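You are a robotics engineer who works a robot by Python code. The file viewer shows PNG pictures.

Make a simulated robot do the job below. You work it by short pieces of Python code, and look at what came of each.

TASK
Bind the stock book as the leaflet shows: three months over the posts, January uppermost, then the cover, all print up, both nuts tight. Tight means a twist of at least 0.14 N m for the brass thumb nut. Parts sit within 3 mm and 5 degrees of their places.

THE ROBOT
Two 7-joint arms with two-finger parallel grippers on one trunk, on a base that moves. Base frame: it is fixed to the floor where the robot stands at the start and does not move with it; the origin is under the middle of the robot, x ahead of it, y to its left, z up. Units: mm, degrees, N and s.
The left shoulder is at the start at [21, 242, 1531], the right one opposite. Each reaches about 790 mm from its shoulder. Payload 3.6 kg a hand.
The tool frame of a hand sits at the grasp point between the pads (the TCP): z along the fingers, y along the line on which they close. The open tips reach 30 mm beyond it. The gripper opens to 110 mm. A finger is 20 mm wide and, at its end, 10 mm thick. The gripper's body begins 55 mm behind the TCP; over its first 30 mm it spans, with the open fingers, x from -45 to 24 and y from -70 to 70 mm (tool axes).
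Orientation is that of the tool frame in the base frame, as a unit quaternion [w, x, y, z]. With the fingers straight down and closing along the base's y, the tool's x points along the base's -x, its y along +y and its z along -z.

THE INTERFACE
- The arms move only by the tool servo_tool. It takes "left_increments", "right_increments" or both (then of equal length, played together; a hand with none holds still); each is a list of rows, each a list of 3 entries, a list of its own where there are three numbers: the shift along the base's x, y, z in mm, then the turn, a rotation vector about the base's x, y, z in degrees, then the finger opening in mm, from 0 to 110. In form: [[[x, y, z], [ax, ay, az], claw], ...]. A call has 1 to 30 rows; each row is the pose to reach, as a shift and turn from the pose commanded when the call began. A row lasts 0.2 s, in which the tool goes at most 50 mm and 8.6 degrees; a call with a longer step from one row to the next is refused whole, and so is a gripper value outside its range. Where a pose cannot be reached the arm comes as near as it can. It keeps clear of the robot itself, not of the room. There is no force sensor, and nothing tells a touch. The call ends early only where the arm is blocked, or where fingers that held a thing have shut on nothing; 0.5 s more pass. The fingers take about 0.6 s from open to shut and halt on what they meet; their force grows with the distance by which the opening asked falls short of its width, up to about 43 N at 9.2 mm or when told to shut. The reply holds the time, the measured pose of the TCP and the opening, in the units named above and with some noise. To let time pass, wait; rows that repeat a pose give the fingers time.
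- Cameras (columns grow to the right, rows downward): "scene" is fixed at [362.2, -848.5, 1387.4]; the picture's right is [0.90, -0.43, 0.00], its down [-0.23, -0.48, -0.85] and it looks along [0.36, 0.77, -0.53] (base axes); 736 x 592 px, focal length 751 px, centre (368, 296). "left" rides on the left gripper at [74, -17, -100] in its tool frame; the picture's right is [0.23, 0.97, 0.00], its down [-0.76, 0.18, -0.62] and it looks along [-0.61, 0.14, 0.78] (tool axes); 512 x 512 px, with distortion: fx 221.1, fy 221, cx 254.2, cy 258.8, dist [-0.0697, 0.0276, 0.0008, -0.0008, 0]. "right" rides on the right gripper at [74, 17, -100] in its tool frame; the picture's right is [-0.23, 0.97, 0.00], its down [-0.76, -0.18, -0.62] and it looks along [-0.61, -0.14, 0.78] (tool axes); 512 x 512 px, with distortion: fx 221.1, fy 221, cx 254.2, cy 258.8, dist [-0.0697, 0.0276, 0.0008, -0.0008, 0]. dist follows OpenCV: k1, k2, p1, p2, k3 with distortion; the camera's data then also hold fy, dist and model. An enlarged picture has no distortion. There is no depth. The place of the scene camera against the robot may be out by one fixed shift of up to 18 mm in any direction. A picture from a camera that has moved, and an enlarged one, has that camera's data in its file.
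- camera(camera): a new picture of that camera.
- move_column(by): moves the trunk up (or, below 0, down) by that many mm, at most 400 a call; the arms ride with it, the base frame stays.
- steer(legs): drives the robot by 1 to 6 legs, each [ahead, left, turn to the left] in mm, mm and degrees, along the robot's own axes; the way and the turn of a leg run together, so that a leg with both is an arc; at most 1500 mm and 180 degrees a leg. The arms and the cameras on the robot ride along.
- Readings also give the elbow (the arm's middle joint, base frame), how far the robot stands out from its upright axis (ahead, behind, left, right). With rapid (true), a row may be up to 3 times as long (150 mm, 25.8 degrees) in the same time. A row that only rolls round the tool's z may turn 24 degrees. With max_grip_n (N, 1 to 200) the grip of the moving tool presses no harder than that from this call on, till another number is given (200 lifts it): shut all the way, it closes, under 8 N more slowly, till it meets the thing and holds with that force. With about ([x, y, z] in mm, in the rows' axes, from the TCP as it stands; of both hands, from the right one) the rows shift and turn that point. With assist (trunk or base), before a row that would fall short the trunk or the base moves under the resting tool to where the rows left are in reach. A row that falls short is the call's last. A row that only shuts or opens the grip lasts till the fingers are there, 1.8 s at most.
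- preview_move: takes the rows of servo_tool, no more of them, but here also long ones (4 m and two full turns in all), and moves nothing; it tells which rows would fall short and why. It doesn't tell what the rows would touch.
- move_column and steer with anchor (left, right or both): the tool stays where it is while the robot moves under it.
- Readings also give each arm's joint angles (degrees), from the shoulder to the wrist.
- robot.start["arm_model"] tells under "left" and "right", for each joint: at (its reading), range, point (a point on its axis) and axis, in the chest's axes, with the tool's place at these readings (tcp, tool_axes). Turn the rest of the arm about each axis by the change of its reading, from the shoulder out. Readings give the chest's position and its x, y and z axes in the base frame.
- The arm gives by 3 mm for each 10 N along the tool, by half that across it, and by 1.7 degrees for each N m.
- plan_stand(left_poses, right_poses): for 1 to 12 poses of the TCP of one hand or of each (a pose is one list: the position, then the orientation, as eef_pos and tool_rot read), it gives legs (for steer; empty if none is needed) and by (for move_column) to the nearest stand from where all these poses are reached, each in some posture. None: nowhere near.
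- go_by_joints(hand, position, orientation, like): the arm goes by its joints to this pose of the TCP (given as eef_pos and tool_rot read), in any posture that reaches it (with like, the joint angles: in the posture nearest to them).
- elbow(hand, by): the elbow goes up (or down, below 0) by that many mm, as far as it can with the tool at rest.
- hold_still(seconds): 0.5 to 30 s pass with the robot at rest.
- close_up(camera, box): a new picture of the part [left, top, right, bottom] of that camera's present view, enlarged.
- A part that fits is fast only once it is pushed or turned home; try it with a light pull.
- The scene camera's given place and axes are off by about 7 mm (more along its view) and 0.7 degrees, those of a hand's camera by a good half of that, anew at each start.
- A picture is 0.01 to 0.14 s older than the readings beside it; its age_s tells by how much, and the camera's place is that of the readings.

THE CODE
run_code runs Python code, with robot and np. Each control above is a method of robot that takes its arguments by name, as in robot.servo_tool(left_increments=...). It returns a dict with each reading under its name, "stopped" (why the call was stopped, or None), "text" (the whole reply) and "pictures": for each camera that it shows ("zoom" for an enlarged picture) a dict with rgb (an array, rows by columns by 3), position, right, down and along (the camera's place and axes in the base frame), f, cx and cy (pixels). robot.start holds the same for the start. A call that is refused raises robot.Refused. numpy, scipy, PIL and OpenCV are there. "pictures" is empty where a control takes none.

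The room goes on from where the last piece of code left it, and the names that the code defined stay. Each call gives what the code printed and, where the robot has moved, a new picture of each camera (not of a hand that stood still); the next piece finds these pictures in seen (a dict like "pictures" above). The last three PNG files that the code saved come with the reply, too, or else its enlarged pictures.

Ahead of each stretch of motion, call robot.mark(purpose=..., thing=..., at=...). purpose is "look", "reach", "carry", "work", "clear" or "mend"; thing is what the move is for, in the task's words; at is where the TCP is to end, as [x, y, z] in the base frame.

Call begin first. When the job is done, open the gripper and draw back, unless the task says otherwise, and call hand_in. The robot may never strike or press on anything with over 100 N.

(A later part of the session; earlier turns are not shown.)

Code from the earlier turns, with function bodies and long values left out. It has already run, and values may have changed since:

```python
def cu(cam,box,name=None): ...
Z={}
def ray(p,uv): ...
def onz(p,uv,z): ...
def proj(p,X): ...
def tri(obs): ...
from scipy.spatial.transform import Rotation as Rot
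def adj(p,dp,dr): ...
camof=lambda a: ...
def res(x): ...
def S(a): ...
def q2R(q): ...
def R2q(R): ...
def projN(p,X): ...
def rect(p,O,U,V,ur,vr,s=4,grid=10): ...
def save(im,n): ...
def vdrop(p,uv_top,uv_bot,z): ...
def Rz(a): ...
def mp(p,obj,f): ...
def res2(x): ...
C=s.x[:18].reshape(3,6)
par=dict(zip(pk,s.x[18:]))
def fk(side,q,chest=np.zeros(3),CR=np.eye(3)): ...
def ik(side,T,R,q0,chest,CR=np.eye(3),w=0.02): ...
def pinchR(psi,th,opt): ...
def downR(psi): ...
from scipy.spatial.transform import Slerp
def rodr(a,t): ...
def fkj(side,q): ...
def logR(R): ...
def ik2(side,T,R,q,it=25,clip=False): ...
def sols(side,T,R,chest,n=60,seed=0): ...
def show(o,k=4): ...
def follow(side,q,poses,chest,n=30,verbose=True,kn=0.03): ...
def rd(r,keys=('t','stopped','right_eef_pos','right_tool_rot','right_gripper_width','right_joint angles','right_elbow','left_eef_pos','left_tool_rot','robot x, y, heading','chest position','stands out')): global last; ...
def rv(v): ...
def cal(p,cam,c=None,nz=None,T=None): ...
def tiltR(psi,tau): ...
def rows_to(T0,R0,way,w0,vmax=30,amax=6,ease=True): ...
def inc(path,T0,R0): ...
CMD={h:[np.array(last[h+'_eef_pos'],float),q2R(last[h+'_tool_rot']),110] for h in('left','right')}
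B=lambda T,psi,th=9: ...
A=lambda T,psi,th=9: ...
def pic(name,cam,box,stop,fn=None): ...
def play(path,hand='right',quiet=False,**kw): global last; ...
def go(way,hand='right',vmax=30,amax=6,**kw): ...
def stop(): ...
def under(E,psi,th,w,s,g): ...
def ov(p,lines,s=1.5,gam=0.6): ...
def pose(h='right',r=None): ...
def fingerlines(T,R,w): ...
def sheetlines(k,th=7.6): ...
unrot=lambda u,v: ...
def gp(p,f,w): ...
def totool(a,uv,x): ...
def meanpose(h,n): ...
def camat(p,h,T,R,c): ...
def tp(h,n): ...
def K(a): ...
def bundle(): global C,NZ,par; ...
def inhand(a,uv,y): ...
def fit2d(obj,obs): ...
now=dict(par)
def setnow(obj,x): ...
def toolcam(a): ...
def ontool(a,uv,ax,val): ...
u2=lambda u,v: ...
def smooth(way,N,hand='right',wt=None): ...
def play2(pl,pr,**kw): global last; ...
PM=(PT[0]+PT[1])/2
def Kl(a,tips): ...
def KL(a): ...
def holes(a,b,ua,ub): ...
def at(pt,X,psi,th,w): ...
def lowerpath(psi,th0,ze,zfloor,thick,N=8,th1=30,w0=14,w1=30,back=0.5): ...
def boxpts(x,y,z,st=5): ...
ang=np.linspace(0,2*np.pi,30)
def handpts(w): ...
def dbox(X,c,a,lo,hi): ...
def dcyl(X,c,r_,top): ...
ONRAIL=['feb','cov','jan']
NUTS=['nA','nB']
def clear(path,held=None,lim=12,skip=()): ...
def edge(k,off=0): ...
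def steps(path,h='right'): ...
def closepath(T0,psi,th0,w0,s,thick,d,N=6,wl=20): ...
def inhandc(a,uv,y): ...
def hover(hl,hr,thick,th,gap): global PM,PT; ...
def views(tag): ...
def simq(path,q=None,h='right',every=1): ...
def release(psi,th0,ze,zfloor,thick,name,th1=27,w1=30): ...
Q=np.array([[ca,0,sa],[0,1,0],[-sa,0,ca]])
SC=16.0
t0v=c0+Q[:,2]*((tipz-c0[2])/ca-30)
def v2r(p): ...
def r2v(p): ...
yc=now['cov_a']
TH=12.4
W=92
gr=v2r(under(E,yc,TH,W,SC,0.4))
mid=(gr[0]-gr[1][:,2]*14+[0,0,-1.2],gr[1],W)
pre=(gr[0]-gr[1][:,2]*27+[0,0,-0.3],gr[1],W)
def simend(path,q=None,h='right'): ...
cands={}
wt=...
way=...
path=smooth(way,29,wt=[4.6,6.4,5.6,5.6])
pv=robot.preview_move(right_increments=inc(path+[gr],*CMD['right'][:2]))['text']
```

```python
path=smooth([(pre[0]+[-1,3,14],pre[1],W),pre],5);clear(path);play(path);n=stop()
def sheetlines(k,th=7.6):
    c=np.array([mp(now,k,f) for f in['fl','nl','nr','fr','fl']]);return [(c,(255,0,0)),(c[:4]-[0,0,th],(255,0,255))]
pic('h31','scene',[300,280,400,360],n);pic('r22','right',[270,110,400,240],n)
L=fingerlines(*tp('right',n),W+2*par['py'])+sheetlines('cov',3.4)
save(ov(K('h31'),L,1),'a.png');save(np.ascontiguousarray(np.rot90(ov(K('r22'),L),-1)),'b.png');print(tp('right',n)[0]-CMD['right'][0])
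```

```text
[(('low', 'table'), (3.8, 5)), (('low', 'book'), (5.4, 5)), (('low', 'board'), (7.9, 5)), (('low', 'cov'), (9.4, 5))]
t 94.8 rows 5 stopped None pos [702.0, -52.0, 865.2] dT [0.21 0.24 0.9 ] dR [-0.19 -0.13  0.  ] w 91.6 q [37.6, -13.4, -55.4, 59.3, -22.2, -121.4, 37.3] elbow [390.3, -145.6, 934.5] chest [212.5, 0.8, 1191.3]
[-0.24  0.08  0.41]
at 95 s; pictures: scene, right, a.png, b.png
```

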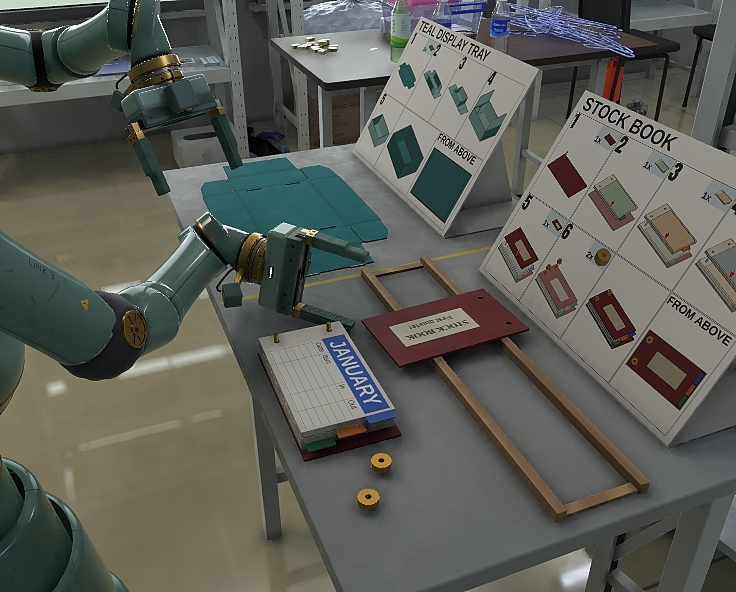

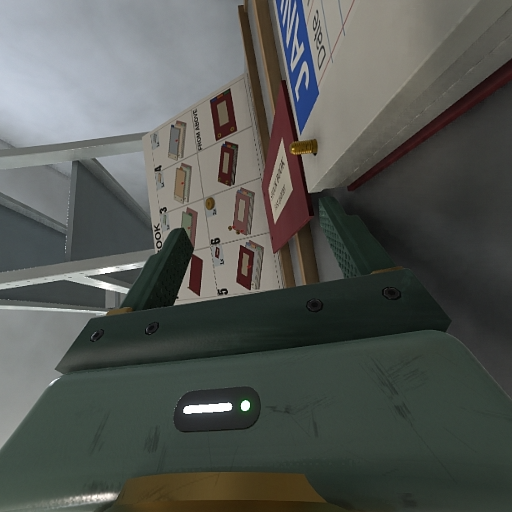

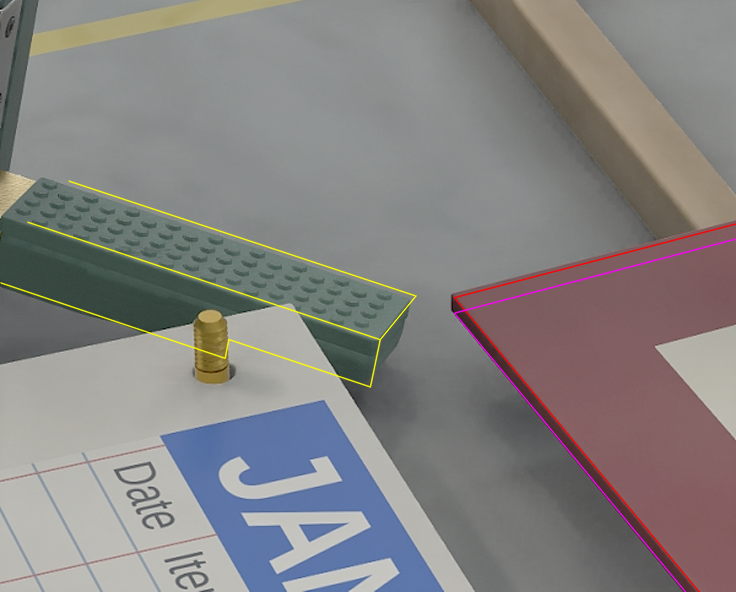

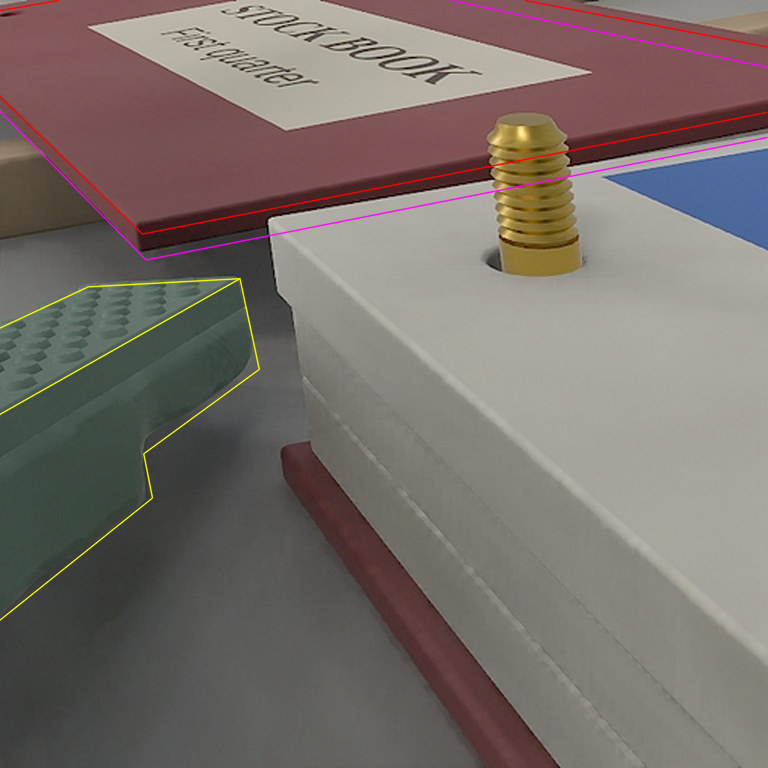

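```python
gr2=(gr[0]+gr[1][:,2]*2+[0,0,0.7],gr[1],W);mid2=(mid[0]+[0,0,0.6],gr[1],W)
play(smooth([mid2,gr2],5))
vc=r2v(CMD['right'])
cp,a1=closepath(vc[0],yc,TH,W,SC+1.5,3.4,158,wl=16);cp=[v2r(c) for c in cp];print(a1);clear(cp,skip=['cov'],lim=8)
if not last['stopped']:
    play(cp+[(cp[-1][0],cp[-1][1],0)]);n=stop()
    p=pic('r23','right',[200,70,330,260],n);save(np.ascontiguousarray(np.rot90(ov(p,[],1.2),-1)),'a.png')
    pic('h32','scene',[310,245,550,385],n,'b.png')
```

```text
t 96.2 rows 5 stopped None pos [721.5, -72.6, 861.5] dT [-0.62 -0.17  0.68] dR [-0.08 -0.17  0.1 ] w 91.6 q [39.9, -11.1, -55.0, 57.9, -21.5, -117.8, 36.3] elbow [402.8, -157.1, 940.6] chest [212.4, 0.8, 1191.3]
16.094068616558637
[(('low', 'table'), (3.3, 1)), (('low', 'book'), (3.7, 1)), (('low', 'board'), (6.2, 1))]
t 98.1 rows 7 stopped None pos [718.0, -72.2, 862.5] dT [-1.08  0.22  0.81] dR [ 0.2  -0.12  0.14] w 2.8 q [39.1, -10.8, -53.8, 61.0, -19.4, -118.7, 32.1] elbow [399.8, -161.5, 936.4] chest [212.4, 0.8, 1191.3]
at 98 s; pictures: scene, right, a.png, b.png
```

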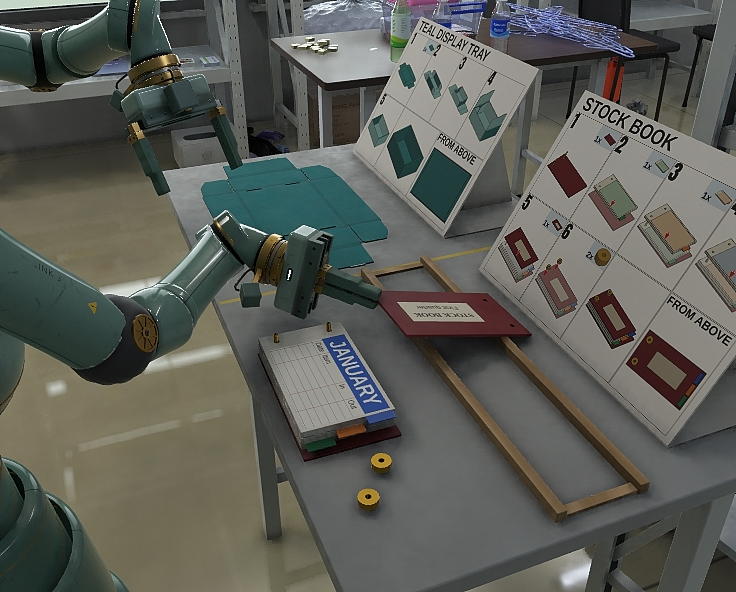

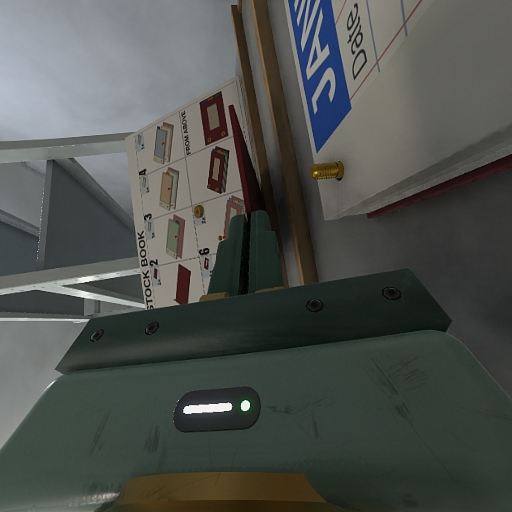

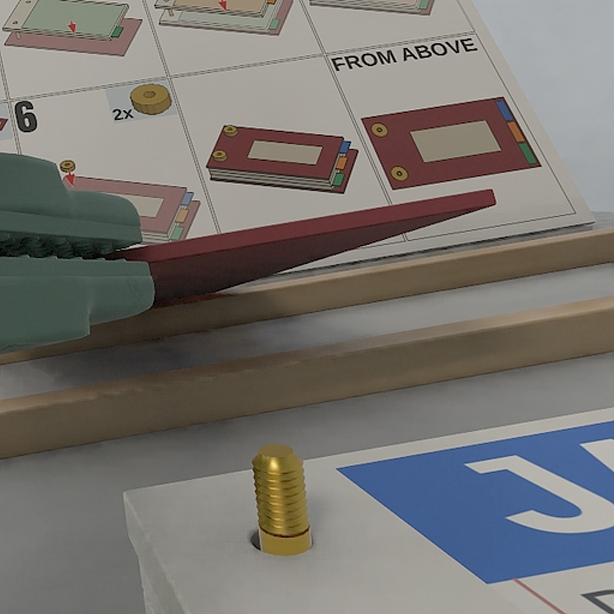

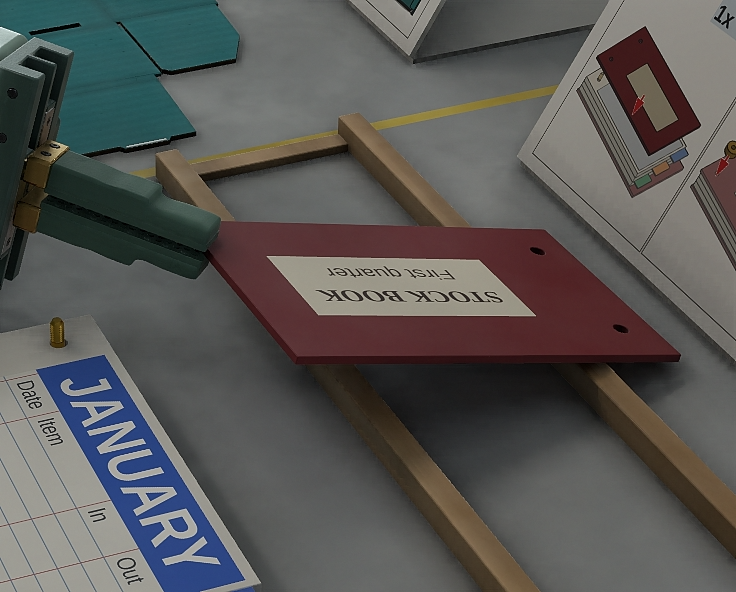

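```python
def inV(a,uv,y):
    T,R,_=r2v(CMD['right']);o,d=ray(K(a),uv);o=R.T@(o-T);d=R.T@d;return o+d*(y-o[1])/d[1]
print([inV('h32',uv,-2.2) for uv in[(537,251),(620.5,328),(297,357)]])
ONRAIL.remove('cov')
robot.mark(purpose='carry',thing='cover',at=[560,-270,855])
vc=r2v(CMD['right'])
path=smooth([v2r((vc[0]+[-5,0,42],pinchR(yc,7,'A'),0))],6);clear(path)
play(path);n=stop()
p=pic('r24','right',[200,70,330,260],n);save(np.ascontiguousarray(np.rot90(ov(p,[],1.2),-1)),'a.png')
pic('h33','scene',[330,210,560,350],n,'b.png');pic('l16','left',[230,200,340,310],n,'c.png')
```

```text
[array([ 18.27,  -2.2 , 196.57]), array([ 88.65,  -2.2 , 194.58]), array([110.71,  -2.2 ,  14.37])]
[]
t 99.7 rows 6 stopped None pos [713.9, -72.3, 903.4] dT [-0.23  0.12 -0.52] dR [-0.05  0.2   0.34] w 2.8 q [39.0, -8.7, -55.6, 68.2, -22.4, -122.6, 35.3] elbow [400.1, -172.4, 936.2] chest [212.4, 0.7, 1191.6]
at 100 s; pictures: scene, right, a.png, b.png, c.png
```

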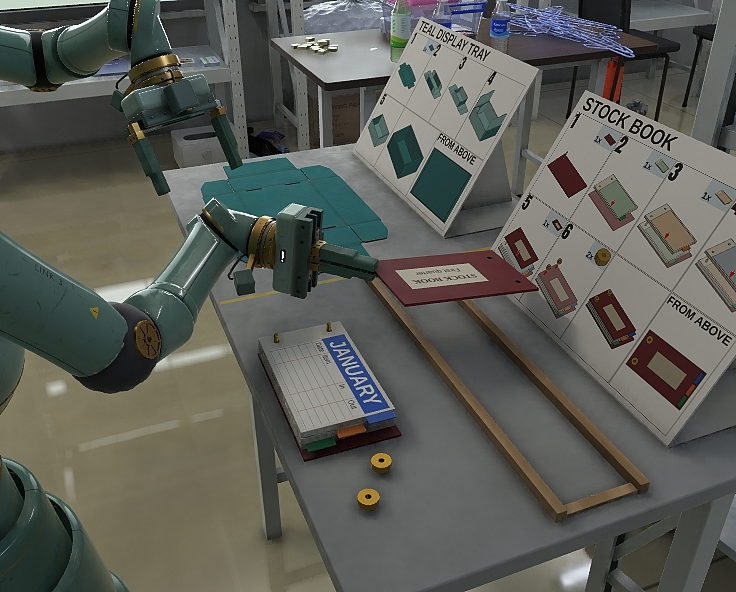

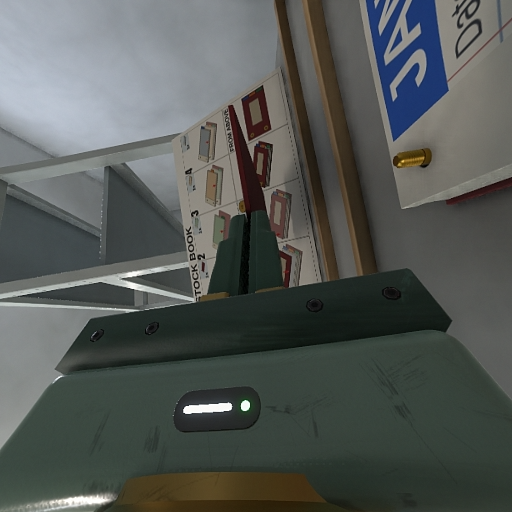

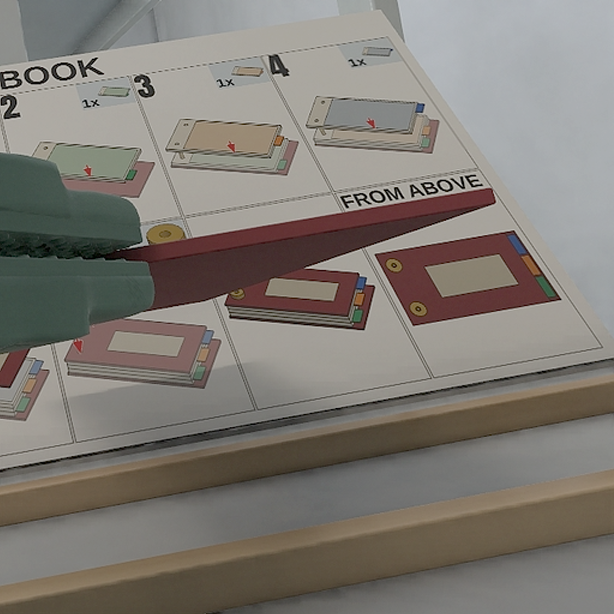

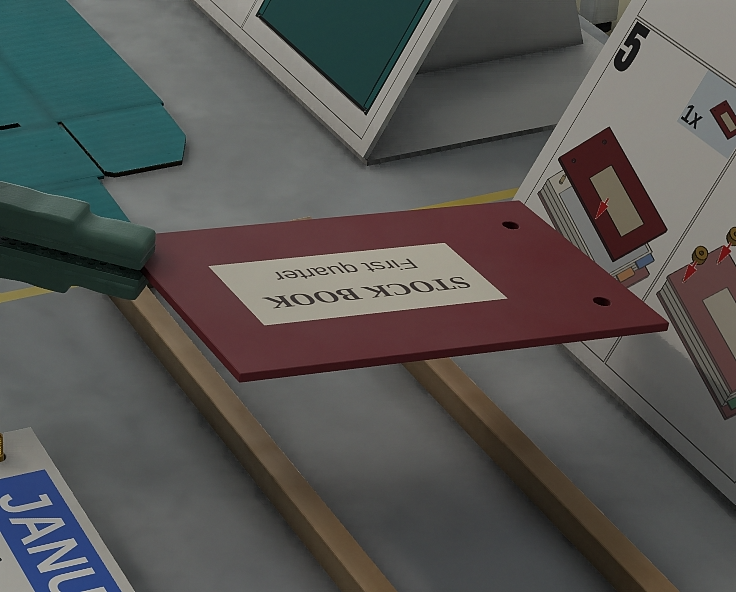

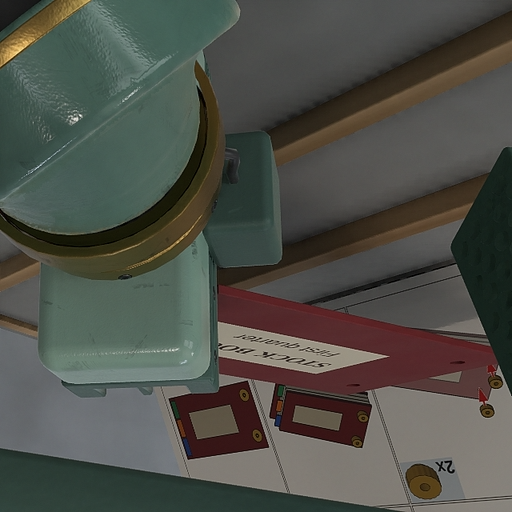

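```python
T,R,_=r2v(CMD['right'])
hl,hr=[R.T@(tri([(K('h33'),a),(KL('l16'),b)])[0]-T) for a,b in[((510.5,225),(458.5,363)),((601,301.5),(354.5,385))]];print(hl,hr)
hmid,psi,hv,held=hover(hl,hr,3.4,6,5);print(psi,hv[0]);heldr=(held-t0v)@Q
way=[(np.array([675,-150,905]),pinchR(28,6,'A'),0),(np.array([610,-235,895]),pinchR(64,6,'A'),0),(hv[0]+[3,0,14],pinchR(psi-3,6,'A'),0),hv]
path=smooth([v2r(a) for a in way],21,wt=[5,6,3.8,1.6]);print(steps(path));clear(path,heldr)
insV=[at(hmid,PM+[0,0,1.7+1],psi,6,0),at(hmid,PM+[0,0,1.7-9.5],psi,7.5,0)]
q=simq(path+[v2r(a) for a in insV],every=3)
sv=CMD['right'];CMD['right']=list(path[-1]);clear([v2r(a) for a in insV]);CMD['right']=sv
print(robot.preview_move(right_increments=inc(path+[v2r(a) for a in insV],*CMD['right'][:2]))['text'])
```

```text
[ 21.25  -0.82 194.75] [ 91.11  -0.53 192.76]
87.43385776166559 [ 568.65 -279.14  866.56]
(np.float64(21.0), np.float64(6.8))
[(('held', 'tl'), (4.6, 21)), (('held', 'tr'), (4.8, 21))]
0 [  39.   -7.  -56.   70.  -22. -122.   35.] 0.1 [ 400. -177.  933.]
3 [  36.    4.  -61.   85.  -20. -117.   30.] 0.0 [ 391. -237.  919.]
6 [  35.   23.  -68.  104.  -19. -106.   26.] 0.0 [ 376. -336.  928.]
9 [ 38.  46. -78. 118. -25. -86.  29.] 0.0 [ 354. -446.  986.]
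12 [ 42.  66. -88. 121. -51. -60.  44.] 0.1 [ 317. -514. 1061.]
15 [ 44.  77. -93. 114. -92. -48.  77.] 0.0 [ 289. -538. 1107.]
18 [  45.   76.  -95.  109. -105.  -49.   90.] 0.2 [ 291. -537. 1106.]
21 [  45.   75.  -96.  107. -106.  -50.   92.] 0.0 [ 295. -535. 1100.]
22 [  45.   75.  -96.  107. -106.  -49.   90.] 0.1 [ 296. -534. 1099.]
[(('body', 'table'), (10.7, 2))]
every row is in reach
at 100 s; pictures: scene
```

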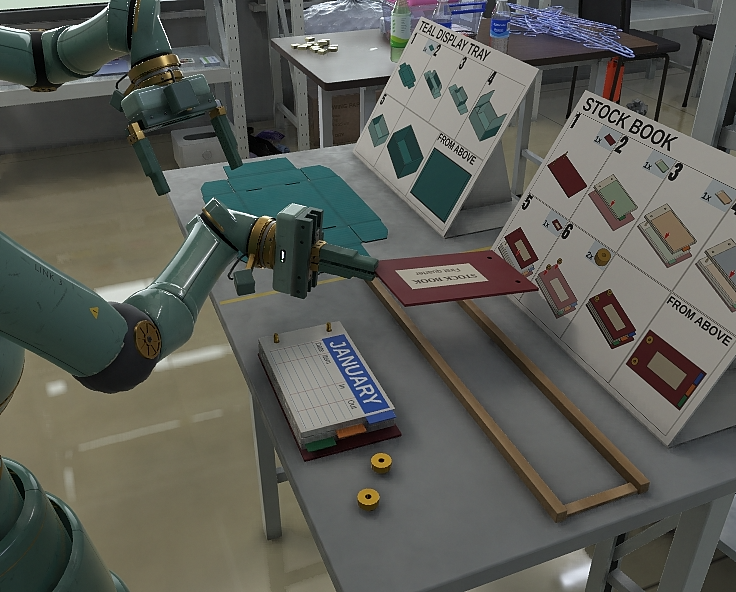

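```python
path=smooth([v2r(a) for a in way],22,wt=[5,6,3.8,1.6])
robot.mark(purpose='carry',thing='cover',at=v2r(insV[-1])[0].round(1).tolist())
play(path);n=stop();views('C1')
```

```text
t 104.7 rows 22 stopped None pos [563.9, -278.0, 867.6] dT [-1.07 -0.49  1.2 ] dR [0.19 0.2  0.1 ] w 2.8 q [43.1, 76.0, -92.6, 108.5, -107.0, -48.9, 91.6] elbow [285.1, -535.9, 1101.1] chest [212.5, 0.5, 1190.8]
at 105 s; pictures: scene, right, a.png, b.png, c.png
```

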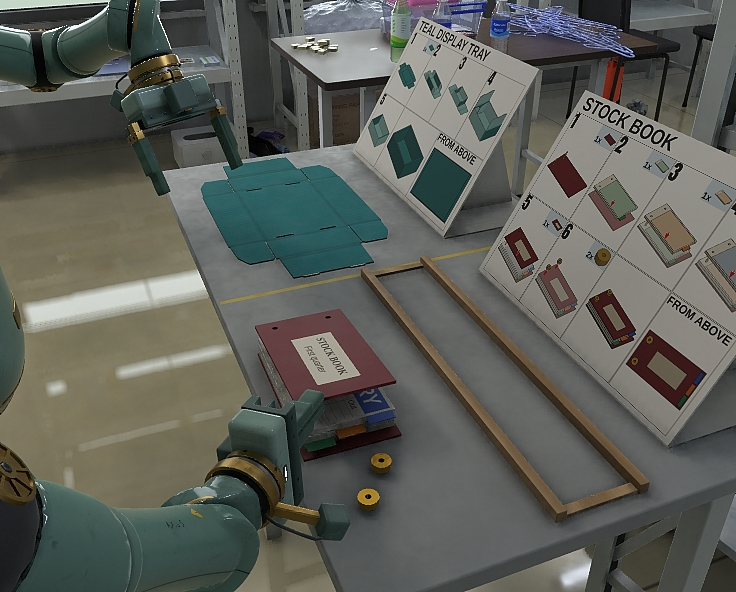

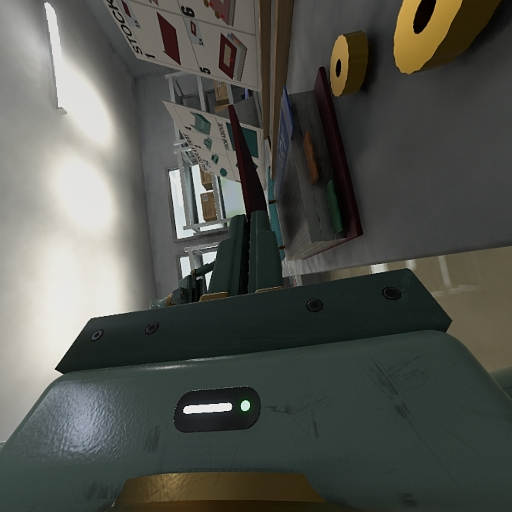

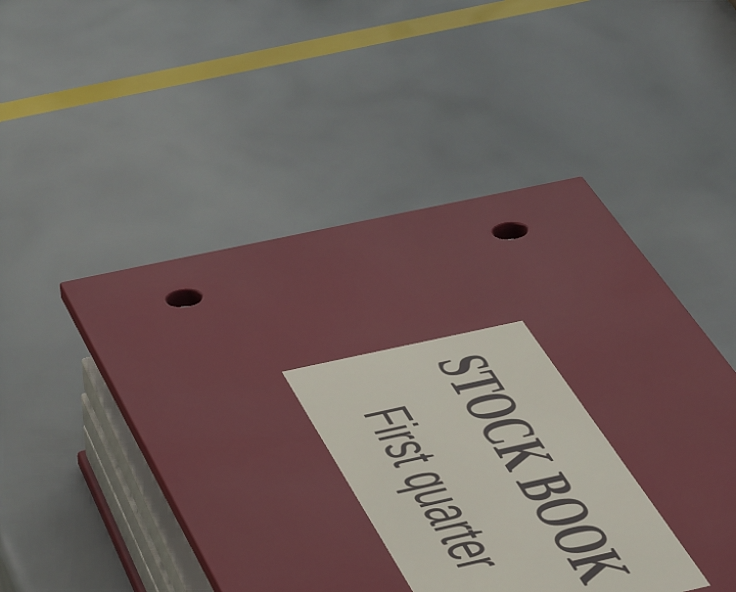

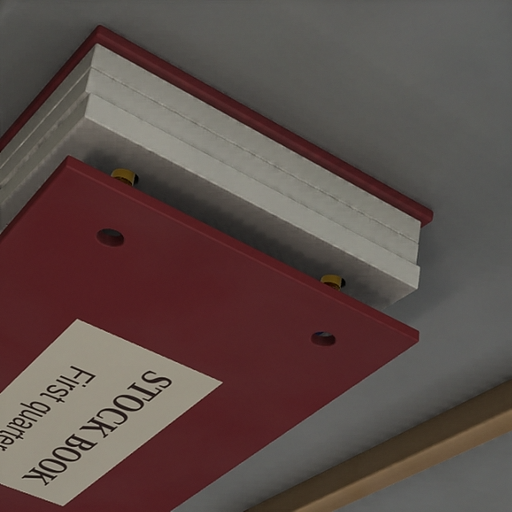

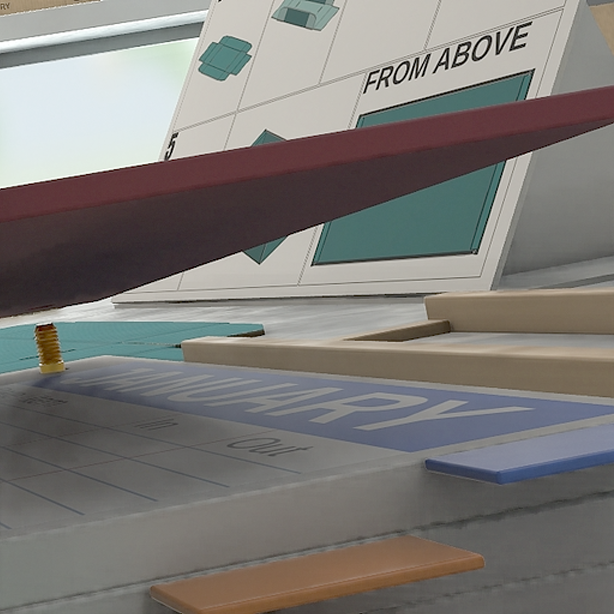

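```python
H=holes('hC1','lC1',[(184,297.5),(510,230.5)],[(110.5,237.5),(323.5,339)])
print('January top',tri([(K('h30'),(83,297)),(KL('lC1'),(84,116))]),tri([(K('h30'),(580,193)),(KL('lC1'),(418,289))]))
T,R,_=r2v(CMD['right']);hl,hr=[R.T@(h-T) for h in H];print(hl,hr)
hmid,psi,hv,held=hover(hl,hr,3.4,6,5);print(psi)
insV=[at(hmid,PM+[0,0,1.7+1],psi,5.8,0),at(hmid,PM+[0,0,1.7-10],psi,5.4,0)]
ins=smooth([v2r(a) for a in insV],5,wt=[5,10]);clear(ins);ze=hmid[2]-175+1.2;print(ze)
if np.abs((H[0]+H[1])/2-PM)[:2].max()<3:
    play(ins);n=stop();views('C2')
```

```text
hole top - post tip [-0.14  0.1   8.85] [0.1, 0.1]
hole top - post tip [-0.03 -0.21  8.72] [0.2, 0.2]
spacing 70.20794717107168 yaw 85.55338162294136 posts 85.80101775096507
January top (array([580.2 , -70.24, 827.21]), [0.1, 0.1]) (array([689.89, -78.14, 826.88]), [0.4, 0.4])
[ 21.01  -1.23 194.61] [ 91.18  -0.85 192.33]
87.65997782337936
[(('body', 'table'), (0.5, 5)), (('low', 'book'), (7.1, 5))]
19.6721819695975
t 105.9 rows 5 stopped None pos [565.1, -277.2, 850.2] dT [-0.7   0.55  1.19] dR [ 0.07  0.12 -0.04] w 2.8 q [45.0, 73.3, -96.6, 104.6, -106.0, -52.5, 92.9] elbow [299.3, -528.8, 1088.2] chest [212.4, 0.5, 1191.2]
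at 106 s; pictures: scene, right, a.png, b.png, c.png
```

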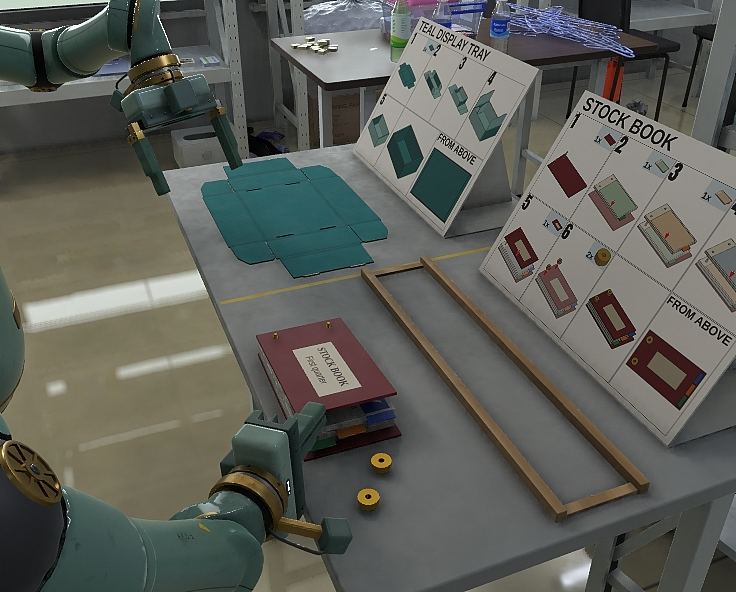

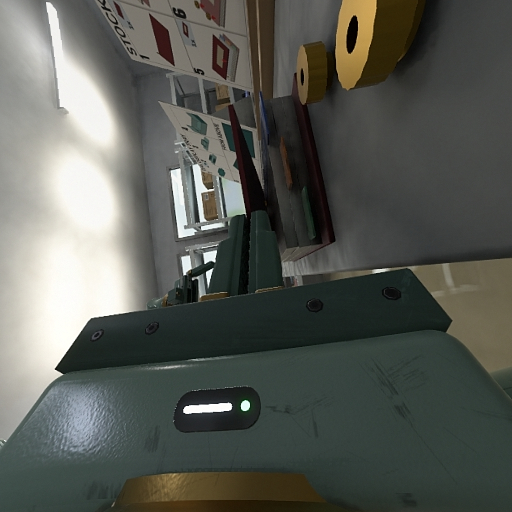

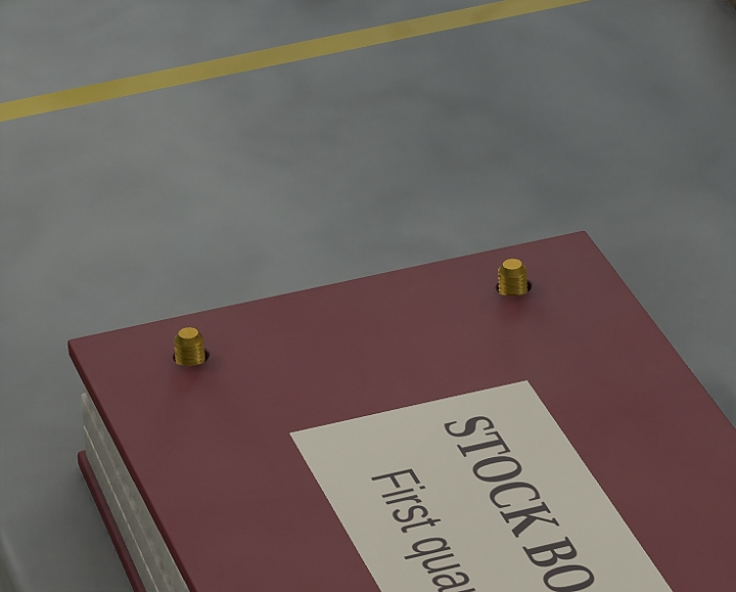

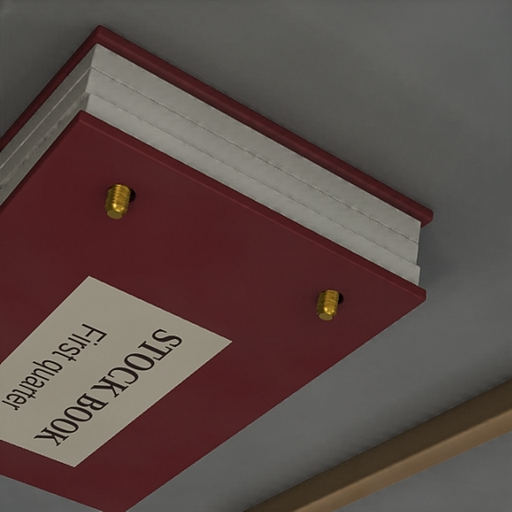

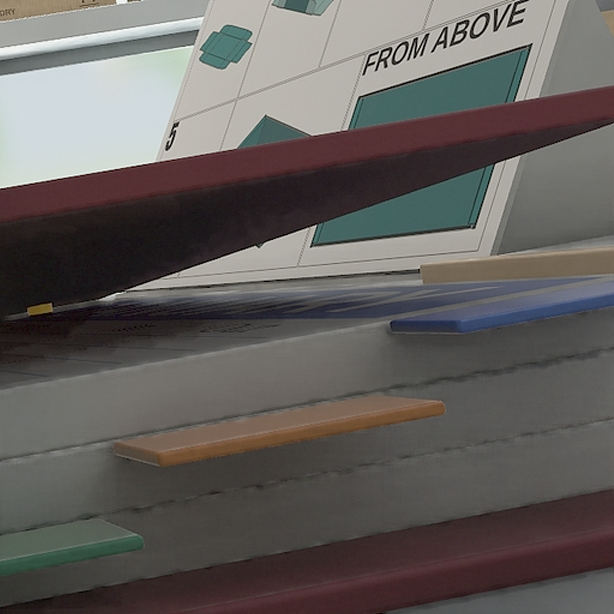

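```python
STACK=827.0
T,V,_=r2v(CMD['right']);w=13;pt=np.array([0,w/2,ze]);E0=T+V@[0,1.4,ze];f=Rz(psi)[:,0]
E1=E0.copy();E1[2]=827+1.3+10*np.cos(np.radians(15))+(30-ze)*np.sin(np.radians(15))
a=v2r((T+[0,0,1.0],V,w));b=v2r(at(pt,E1,psi,15,w));c=(b[0]-f*19,b[1],w);d=(b[0]-f*34+[0,0,16],b[1],w)
sv=CMD['right'];CMD['right']=list(a);path=[a,a]+smooth([b,c,d],9,wt=[2,3,1.6]);CMD['right']=sv
print(steps(path));clear(path)
pv=robot.preview_move(right_increments=inc(path,*CMD['right'][:2]))['text'];print(pv)
if pv.startswith('every'):
    robot.mark(purpose='clear',thing='cover',at=d[0].round(1).tolist())
    play(path);n=stop();STACK=830.5
    pic('h34','scene',[245,290,365,386],n,'a.png');pic('l17','left',[195,175,275,255],n,'b.png');pic('h35','scene',[330,435,430,520],n)
    p=pic('r25','right',[270,0,430,160],n);save(np.ascontiguousarray(np.rot90(ov(p,[],1.4),-1)),'c.png')
```

```text
(np.float64(10.0), np.float64(4.0))
[(('body', 'table'), (1.0, 1)), (('low', 'book'), (1.3, 7))]
every row is in reach
t 108.6 rows 11 stopped None pos [563.7, -308.4, 869.2] dT [-0.79  1.23  1.58] dR [ 0.08  0.28 -0.06] w 12.9 q [48.2, 81.3, -96.1, 109.5, -111.0, -42.5, 89.0] elbow [277.7, -543.6, 1128.2] chest [212.4, 0.5, 1191.1]
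at 109 s; pictures: scene, right, a.png, b.png, c.png
```

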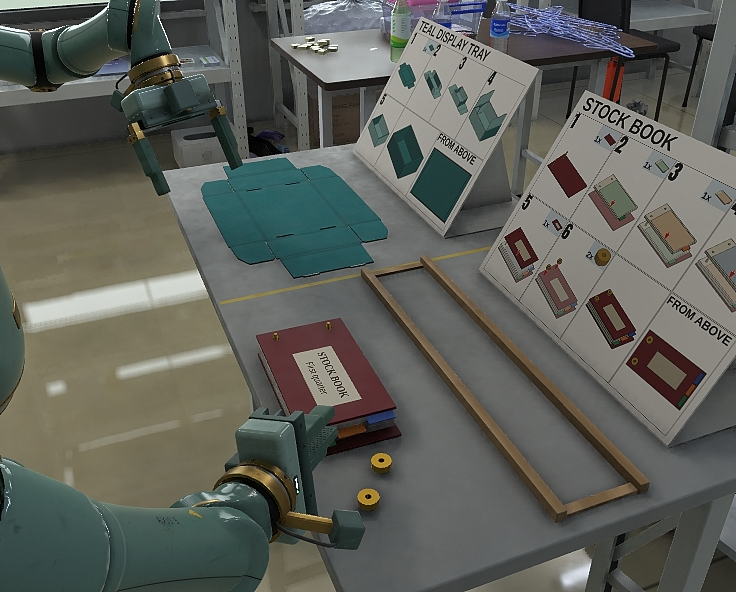

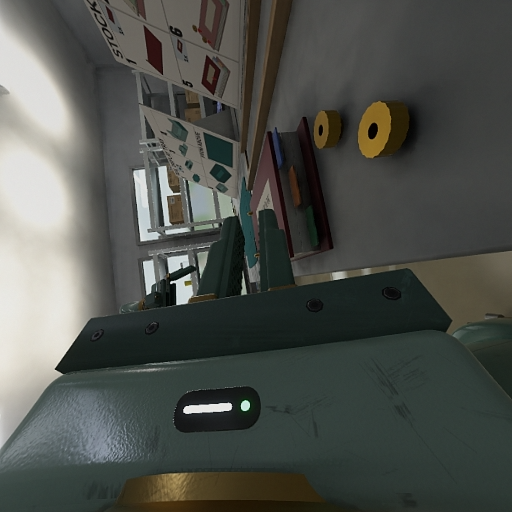

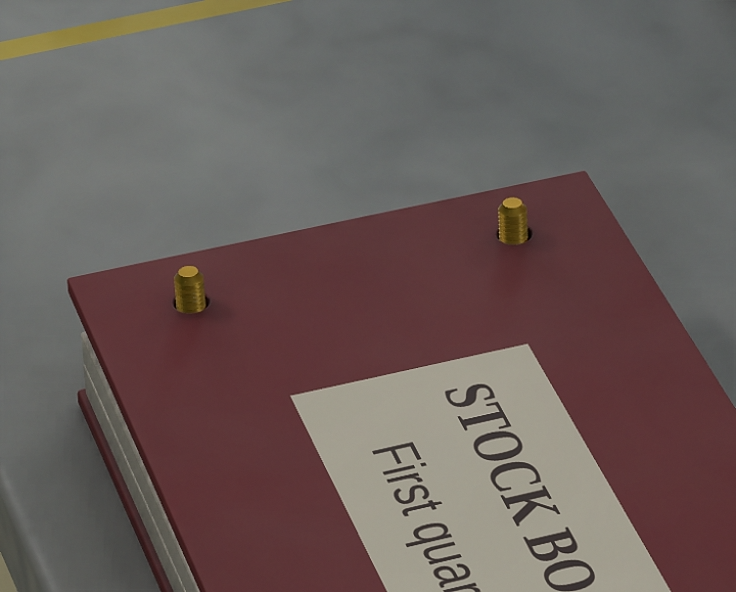

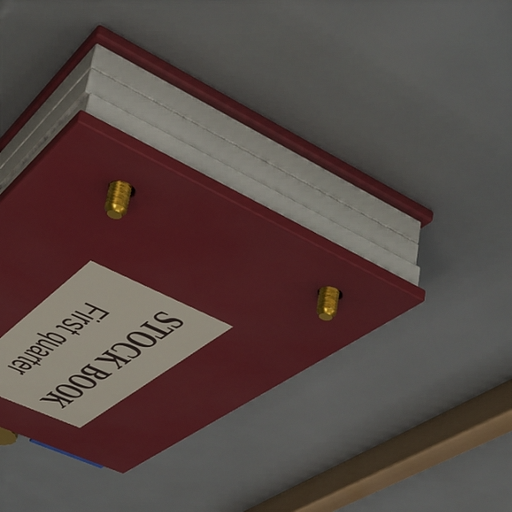

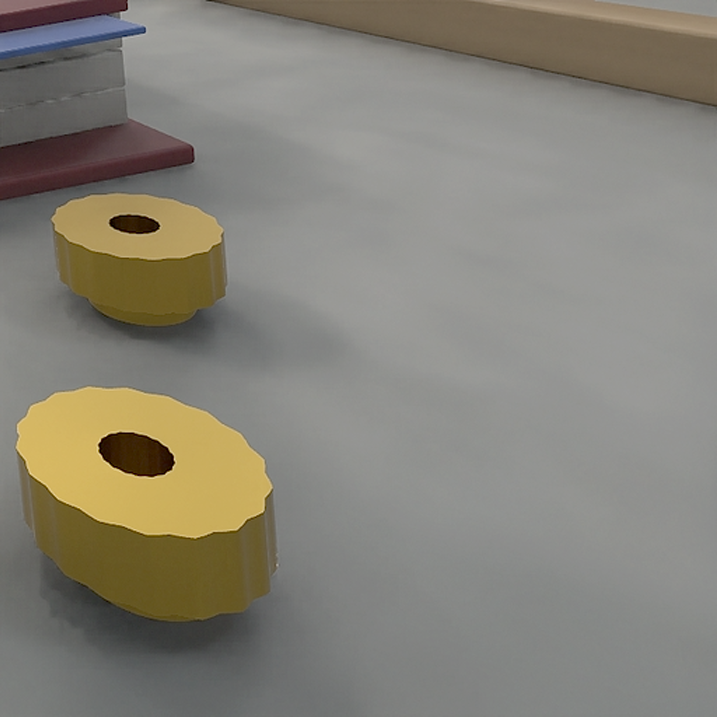

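```python
setnow('base',fit2d('base',[('h34','tl',(188.5,271.5)),('h34','tr',(512,202.5))]))
PT=[mp(now,'base','tl'),mp(now,'base','tr')];print(PT)
u3=lambda u,v:unrot(u/1.4,v/1.4)
print(tri([(K('h35'),(287,429)),(K('r25'),u3(136,454))]),tri([(K('h35'),(378,177)),(K('r25'),u3(134,224))]),mp(par,'nA',''),mp(par,'nB',''))
save(ov(K('h35'),[(mp(par,k,'')+np.c_[np.cos(ang),np.sin(ang),0*ang]*r_,(255,0,0)) for k in NUTS for r_ in(3.2,11)],1),'a.png')
NA=mp(par,'nA','');NA[2]=832
T0,R0,w0=CMD['right']
for yaw in(133,180,215):
    Rn=downR(yaw)
    Rm=Slerp([0,1],Rot.from_matrix([R0,Rn]))(0.5).as_matrix()
    path=smooth([(np.array([585,-338,880]),Rm,25),(NA+[0,0,28],Rn,36),(NA,Rn,36)],20,wt=[5,5,1.8])
    q=simend(path);print(yaw,steps(path),q)
    p2=[(NA+(PT[1]+[0,0,40]-NA)*t,Rn,0) for t in np.linspace(0,1,10)];print('   at post',simend(p2,q[0]))
```

```text
base [633.4  -89.27  85.8 ] was [638.69 -74.45  84.97] res [-0.  0.  0. -0.]
[array([598.46, -86.7 , 838.59]), array([668.34, -91.83, 838.59])]
(array([ 598.35, -360.49,  813.  ]), [0.4, 0.4]) (array([ 632.4 , -320.54,  812.84]), [0.3, 0.3]) [ 599.08 -359.43  811.08] [ 633.16 -319.34  811.08]
133 (np.float64(7.8), np.float64(8.8)) (array([ 111.,   56., -141.,  103., -107.,   58.,   75.]), np.float64(0.3), np.float64(50.0), np.float64(-135.0), array([ 421., -490., 1209.]))
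   at post (array([ 106.,   16., -124.,   87.,  -99.,   69.,   93.]), np.float64(0.0), np.float64(5.0), np.float64(-107.0), array([ 537., -306., 1213.]))
180 (np.float64(7.8), np.float64(9.5)) (array([ -56.,  145.,   -9.,  105., -162.,  -13.,  156.]), np.float64(372.8), np.float64(75.0), np.float64(-162.0), array([ 472., -424., 1274.]))
   at post (array([ -53.,  145.,    7.,  107., -149.,  -10.,  170.]), np.float64(269.0), np.float64(5.0), np.float64(-162.0), array([ 472., -417., 1287.]))
215 (np.float64(7.8), np.float64(11.3)) (array([ 160.,   65., -145.,  109., -162.,  -72.,  169.]), np.float64(494.2), np.float64(43.0), np.float64(-162.0), array([ 331., -516., 1301.]))
   at post (array([ 135.,  -14., -145.,   96., -162.,  -36.,  170.]), np.float64(506.2), np.float64(87.0), np.float64(-162.0), array([ 485., -148., 1348.]))
at 109 s; pictures: a.png
```

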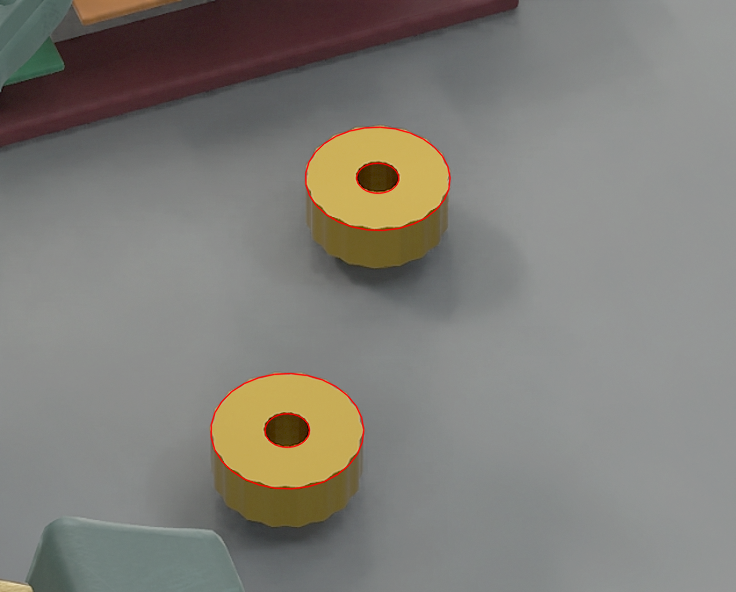

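```python
NA=np.array([598.8,-359.8,832.3]);NB=np.array([632.9,-319.7,832.3])
def multi(way,N,wt,hand='right'):
    """like smooth, for turns over 180 degrees"""
    from scipy.interpolate import PchipInterpolator as PI
    from scipy.spatial.transform import RotationSpline
    T0,R0,w0=CMD[hand];s=np.r_[0,np.cumsum(wt)]/np.sum(wt)
    f=PI(s,np.array([np.r_[T0,w0]]+[np.r_[T,w] for T,R,w in way]));g=Slerp(s,Rot.from_matrix([R0]+[a[1] for a in way]))
    v=np.minimum(1,np.minimum(np.arange(1,N+1),np.arange(N,0,-1))/3.);u=np.minimum(np.cumsum(v)/v.sum(),1)
    return [(f(t)[:3],g(min(t,s[-1])).as_matrix(),float(np.clip(f(t)[3],0,110))) for t in u]
for y1 in(35,45,55):
    way=[(np.array([580,-335,878]),pinchR(y1,55,'A'),20),(np.array([594,-354,872]),pinchR(y1+25,85,'A'),34),(NA+[0,0,26],downR(215),36)]
    path=multi(way,22,[5.6,4.8,(125-y1-25)/8]);q=simend(path);print(y1,steps(path),q)
    print(robot.preview_move(right_increments=inc(path+[(NA,downR(215),36),(PT[1]+[0,0,40],downR(260),36)],*CMD['right'][:2]))['text'])
```

```text
35 (np.float64(5.6), np.float64(7.8)) (array([ 115.,   59., -139.,  105.,  106.,  -64., -155.]), np.float64(0.3), np.float64(104.0), np.float64(-111.0), array([ 409., -498., 1217.]))
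every row is in reach
45 (np.float64(5.3), np.float64(7.0)) (array([ 118.,   56., -145.,  105., -104.,   59.,   -8.]), np.float64(0.3), np.float64(69.0), np.float64(-136.0), array([ 416., -491., 1230.]))
right hand would fall short: row 6, 7, 8, 9, 10, 11, 12, 13, 14, 15, 16, 17, 18, 19, 20, 21, 22, 23, 24 (row 6: joint 3, 5 at its end (1 is at the shoulder); short by 6.0 mm and 9.0 degrees; another posture of the arm reaches the last pose; with assist the robot looks for a place from which the rows are in reach)
55 (np.float64(4.9), np.float64(6.5)) (array([ -51.,  145.,  -10.,  107., -162.,  -15.,  123.]), np.float64(223.9), np.float64(146.0), np.float64(-162.0), array([ 464., -424., 1293.]))
right hand would fall short: row 5, 6, 7, 8, 9, 10, 11, 12, 13, 14, 15, 16, 17, 18, 19, 20, 21, 22, 23, 24 (row 5: joint 5 at its end (1 is at the shoulder); short by 3.0 mm and 4.0 degrees; another posture of the arm reaches the last pose; with assist the robot looks for a place from which the rows are in reach)
at 109 s; pictures: scene
```

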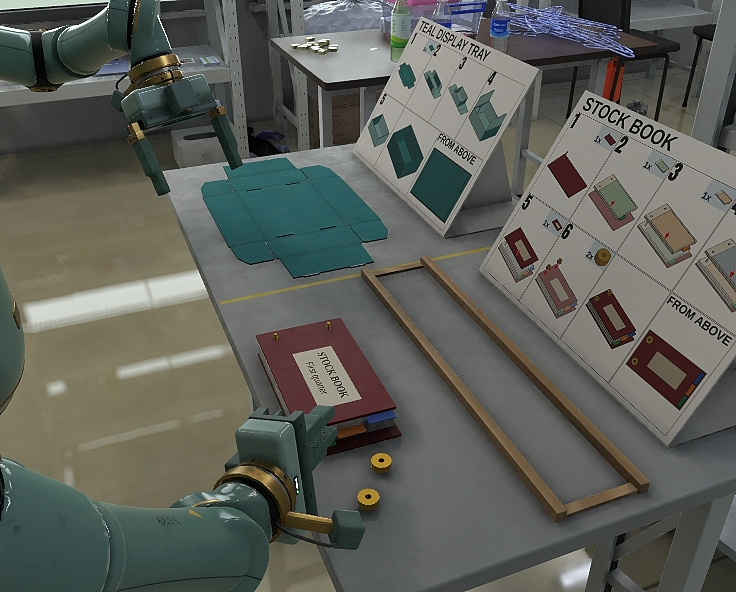

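```python
for y1,p1 in((25,40),(15,45),(5,50)):
    way=[(np.array([578,-330,884]),pinchR(y1,p1,'A'),18),(np.array([594,-354,874]),downR(150),34),(NA+[0,0,26],downR(215),36)]
    Rs=[CMD['right'][1]]+[a[1] for a in way];wt=[np.degrees(np.linalg.norm(logR(b@a.T))) for a,b in zip(Rs,Rs[1:])]
    path=multi(way,24,wt);q=simend(path);print(y1,np.round(wt),steps(path),q);clear(path)
    p2=[(NA+(PT[1]+[0,0,40]-NA)*t,downR(215+20*t),0) for t in np.linspace(0,1,10)];print('   at post',simend(p2,q[0]))
    print(robot.preview_move(right_increments=inc(path+[(NA,downR(215),36),(PT[1]+[0,0,40],downR(235),36)],*CMD['right'][:2]))['text'])
```

```text
25 [38. 60. 65.] (np.float64(6.7), np.float64(7.4)) (array([  78.,   67.,  -91.,  105.,  102.,  -87., -149.]), np.float64(0.3), np.float64(41.0), np.float64(-111.0), array([ 372., -516., 1137.]))
[]
   at post (array([  85.,   23.,  -92.,   87.,  108.,  -98., -140.]), np.float64(0.0), np.float64(5.0), np.float64(99.0), array([ 521., -337., 1117.]))
every row is in reach
15 [48. 63. 65.] (np.float64(5.7), np.float64(8.0)) (array([  77.,   67.,  -89.,  105.,  102.,  -88., -149.]), np.float64(0.2), np.float64(33.0), np.float64(-111.0), array([ 371., -516., 1134.]))
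[]
   at post (array([  84.,   23.,  -91.,   87.,  107.,  -99., -140.]), np.float64(0.0), np.float64(5.0), np.float64(99.0), array([ 520., -337., 1113.]))
every row is in reach
5 [58. 67. 65.] (np.float64(5.1), np.float64(8.7)) (array([  76.,   67.,  -88.,  105.,  102.,  -89., -149.]), np.float64(0.2), np.float64(30.0), np.float64(-111.0), array([ 370., -516., 1132.]))
[]
   at post (array([  83.,   23.,  -90.,   87.,  107., -100., -140.]), np.float64(0.0), np.float64(5.0), np.float64(99.0), array([ 520., -337., 1110.]))
every row is in reach
at 109 s; pictures: scene
```

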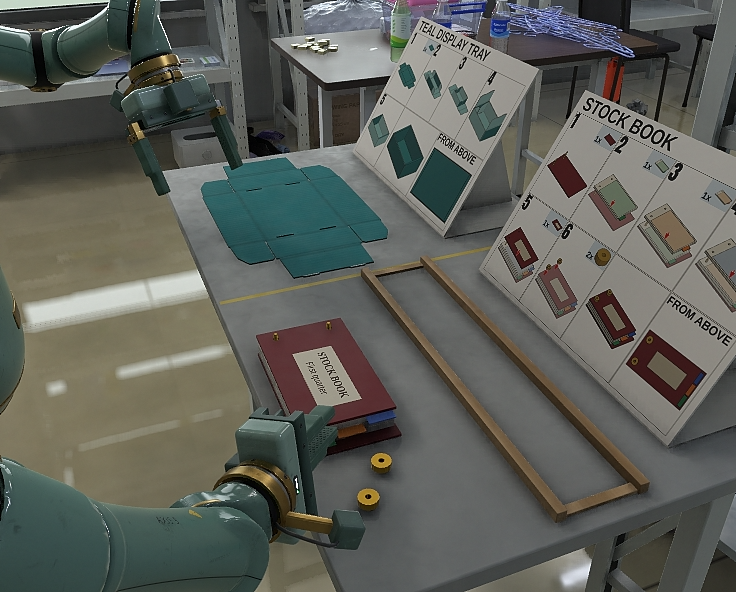

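```python
way=[(np.array([578,-330,884]),pinchR(20,42,'A'),18),(np.array([594,-354,874]),downR(150),36),(NA+[0,0,20],downR(215),36)]
Rs=[CMD['right'][1]]+[a[1] for a in way];wt=[np.degrees(np.linalg.norm(logR(b@a.T))) for a,b in zip(Rs,Rs[1:])]
path=multi(way,24,wt);print(steps(path));clear(path)
robot.mark(purpose='reach',thing='first brass thumb nut',at=NA.tolist())
play(path);n=stop()
pic('h36','scene',[320,420,440,530],n);pic('r26','right',[205,160,305,260],n)
def circ(X,r_): return (np.array(X)+np.c_[np.cos(ang),np.sin(ang),0*ang]*r_,(255,0,0))
T,R,w=CMD['right'];L=fingerlines(T,R,w+1.8)[:1]+fingerlines(T,R@np.diag([-1,-1,1]),w+1.8)[:1]+[circ(np.r_[NA[:2],811.7],r_) for r_ in(3.2,11)]
save(ov(K('h36'),L,1),'a.png');save(ov(camat(Z['r26'],'right',T,R,C),L,1.5),'b.png')
```

```text
(np.float64(6.2), np.float64(7.7))
[]
t 113.7 rows 24 stopped None pos [598.7, -359.3, 852.1] dT [-0.1  0.5 -0.2] dR [0.07 0.14 0.28] w 35.8 q [75.2, 66.6, -88.1, 105.3, 101.6, -88.1, -148.8] elbow [370.9, -514.6, 1129.8] chest [212.4, 0.4, 1191.4]
at 114 s; pictures: scene, right, a.png, b.png
```

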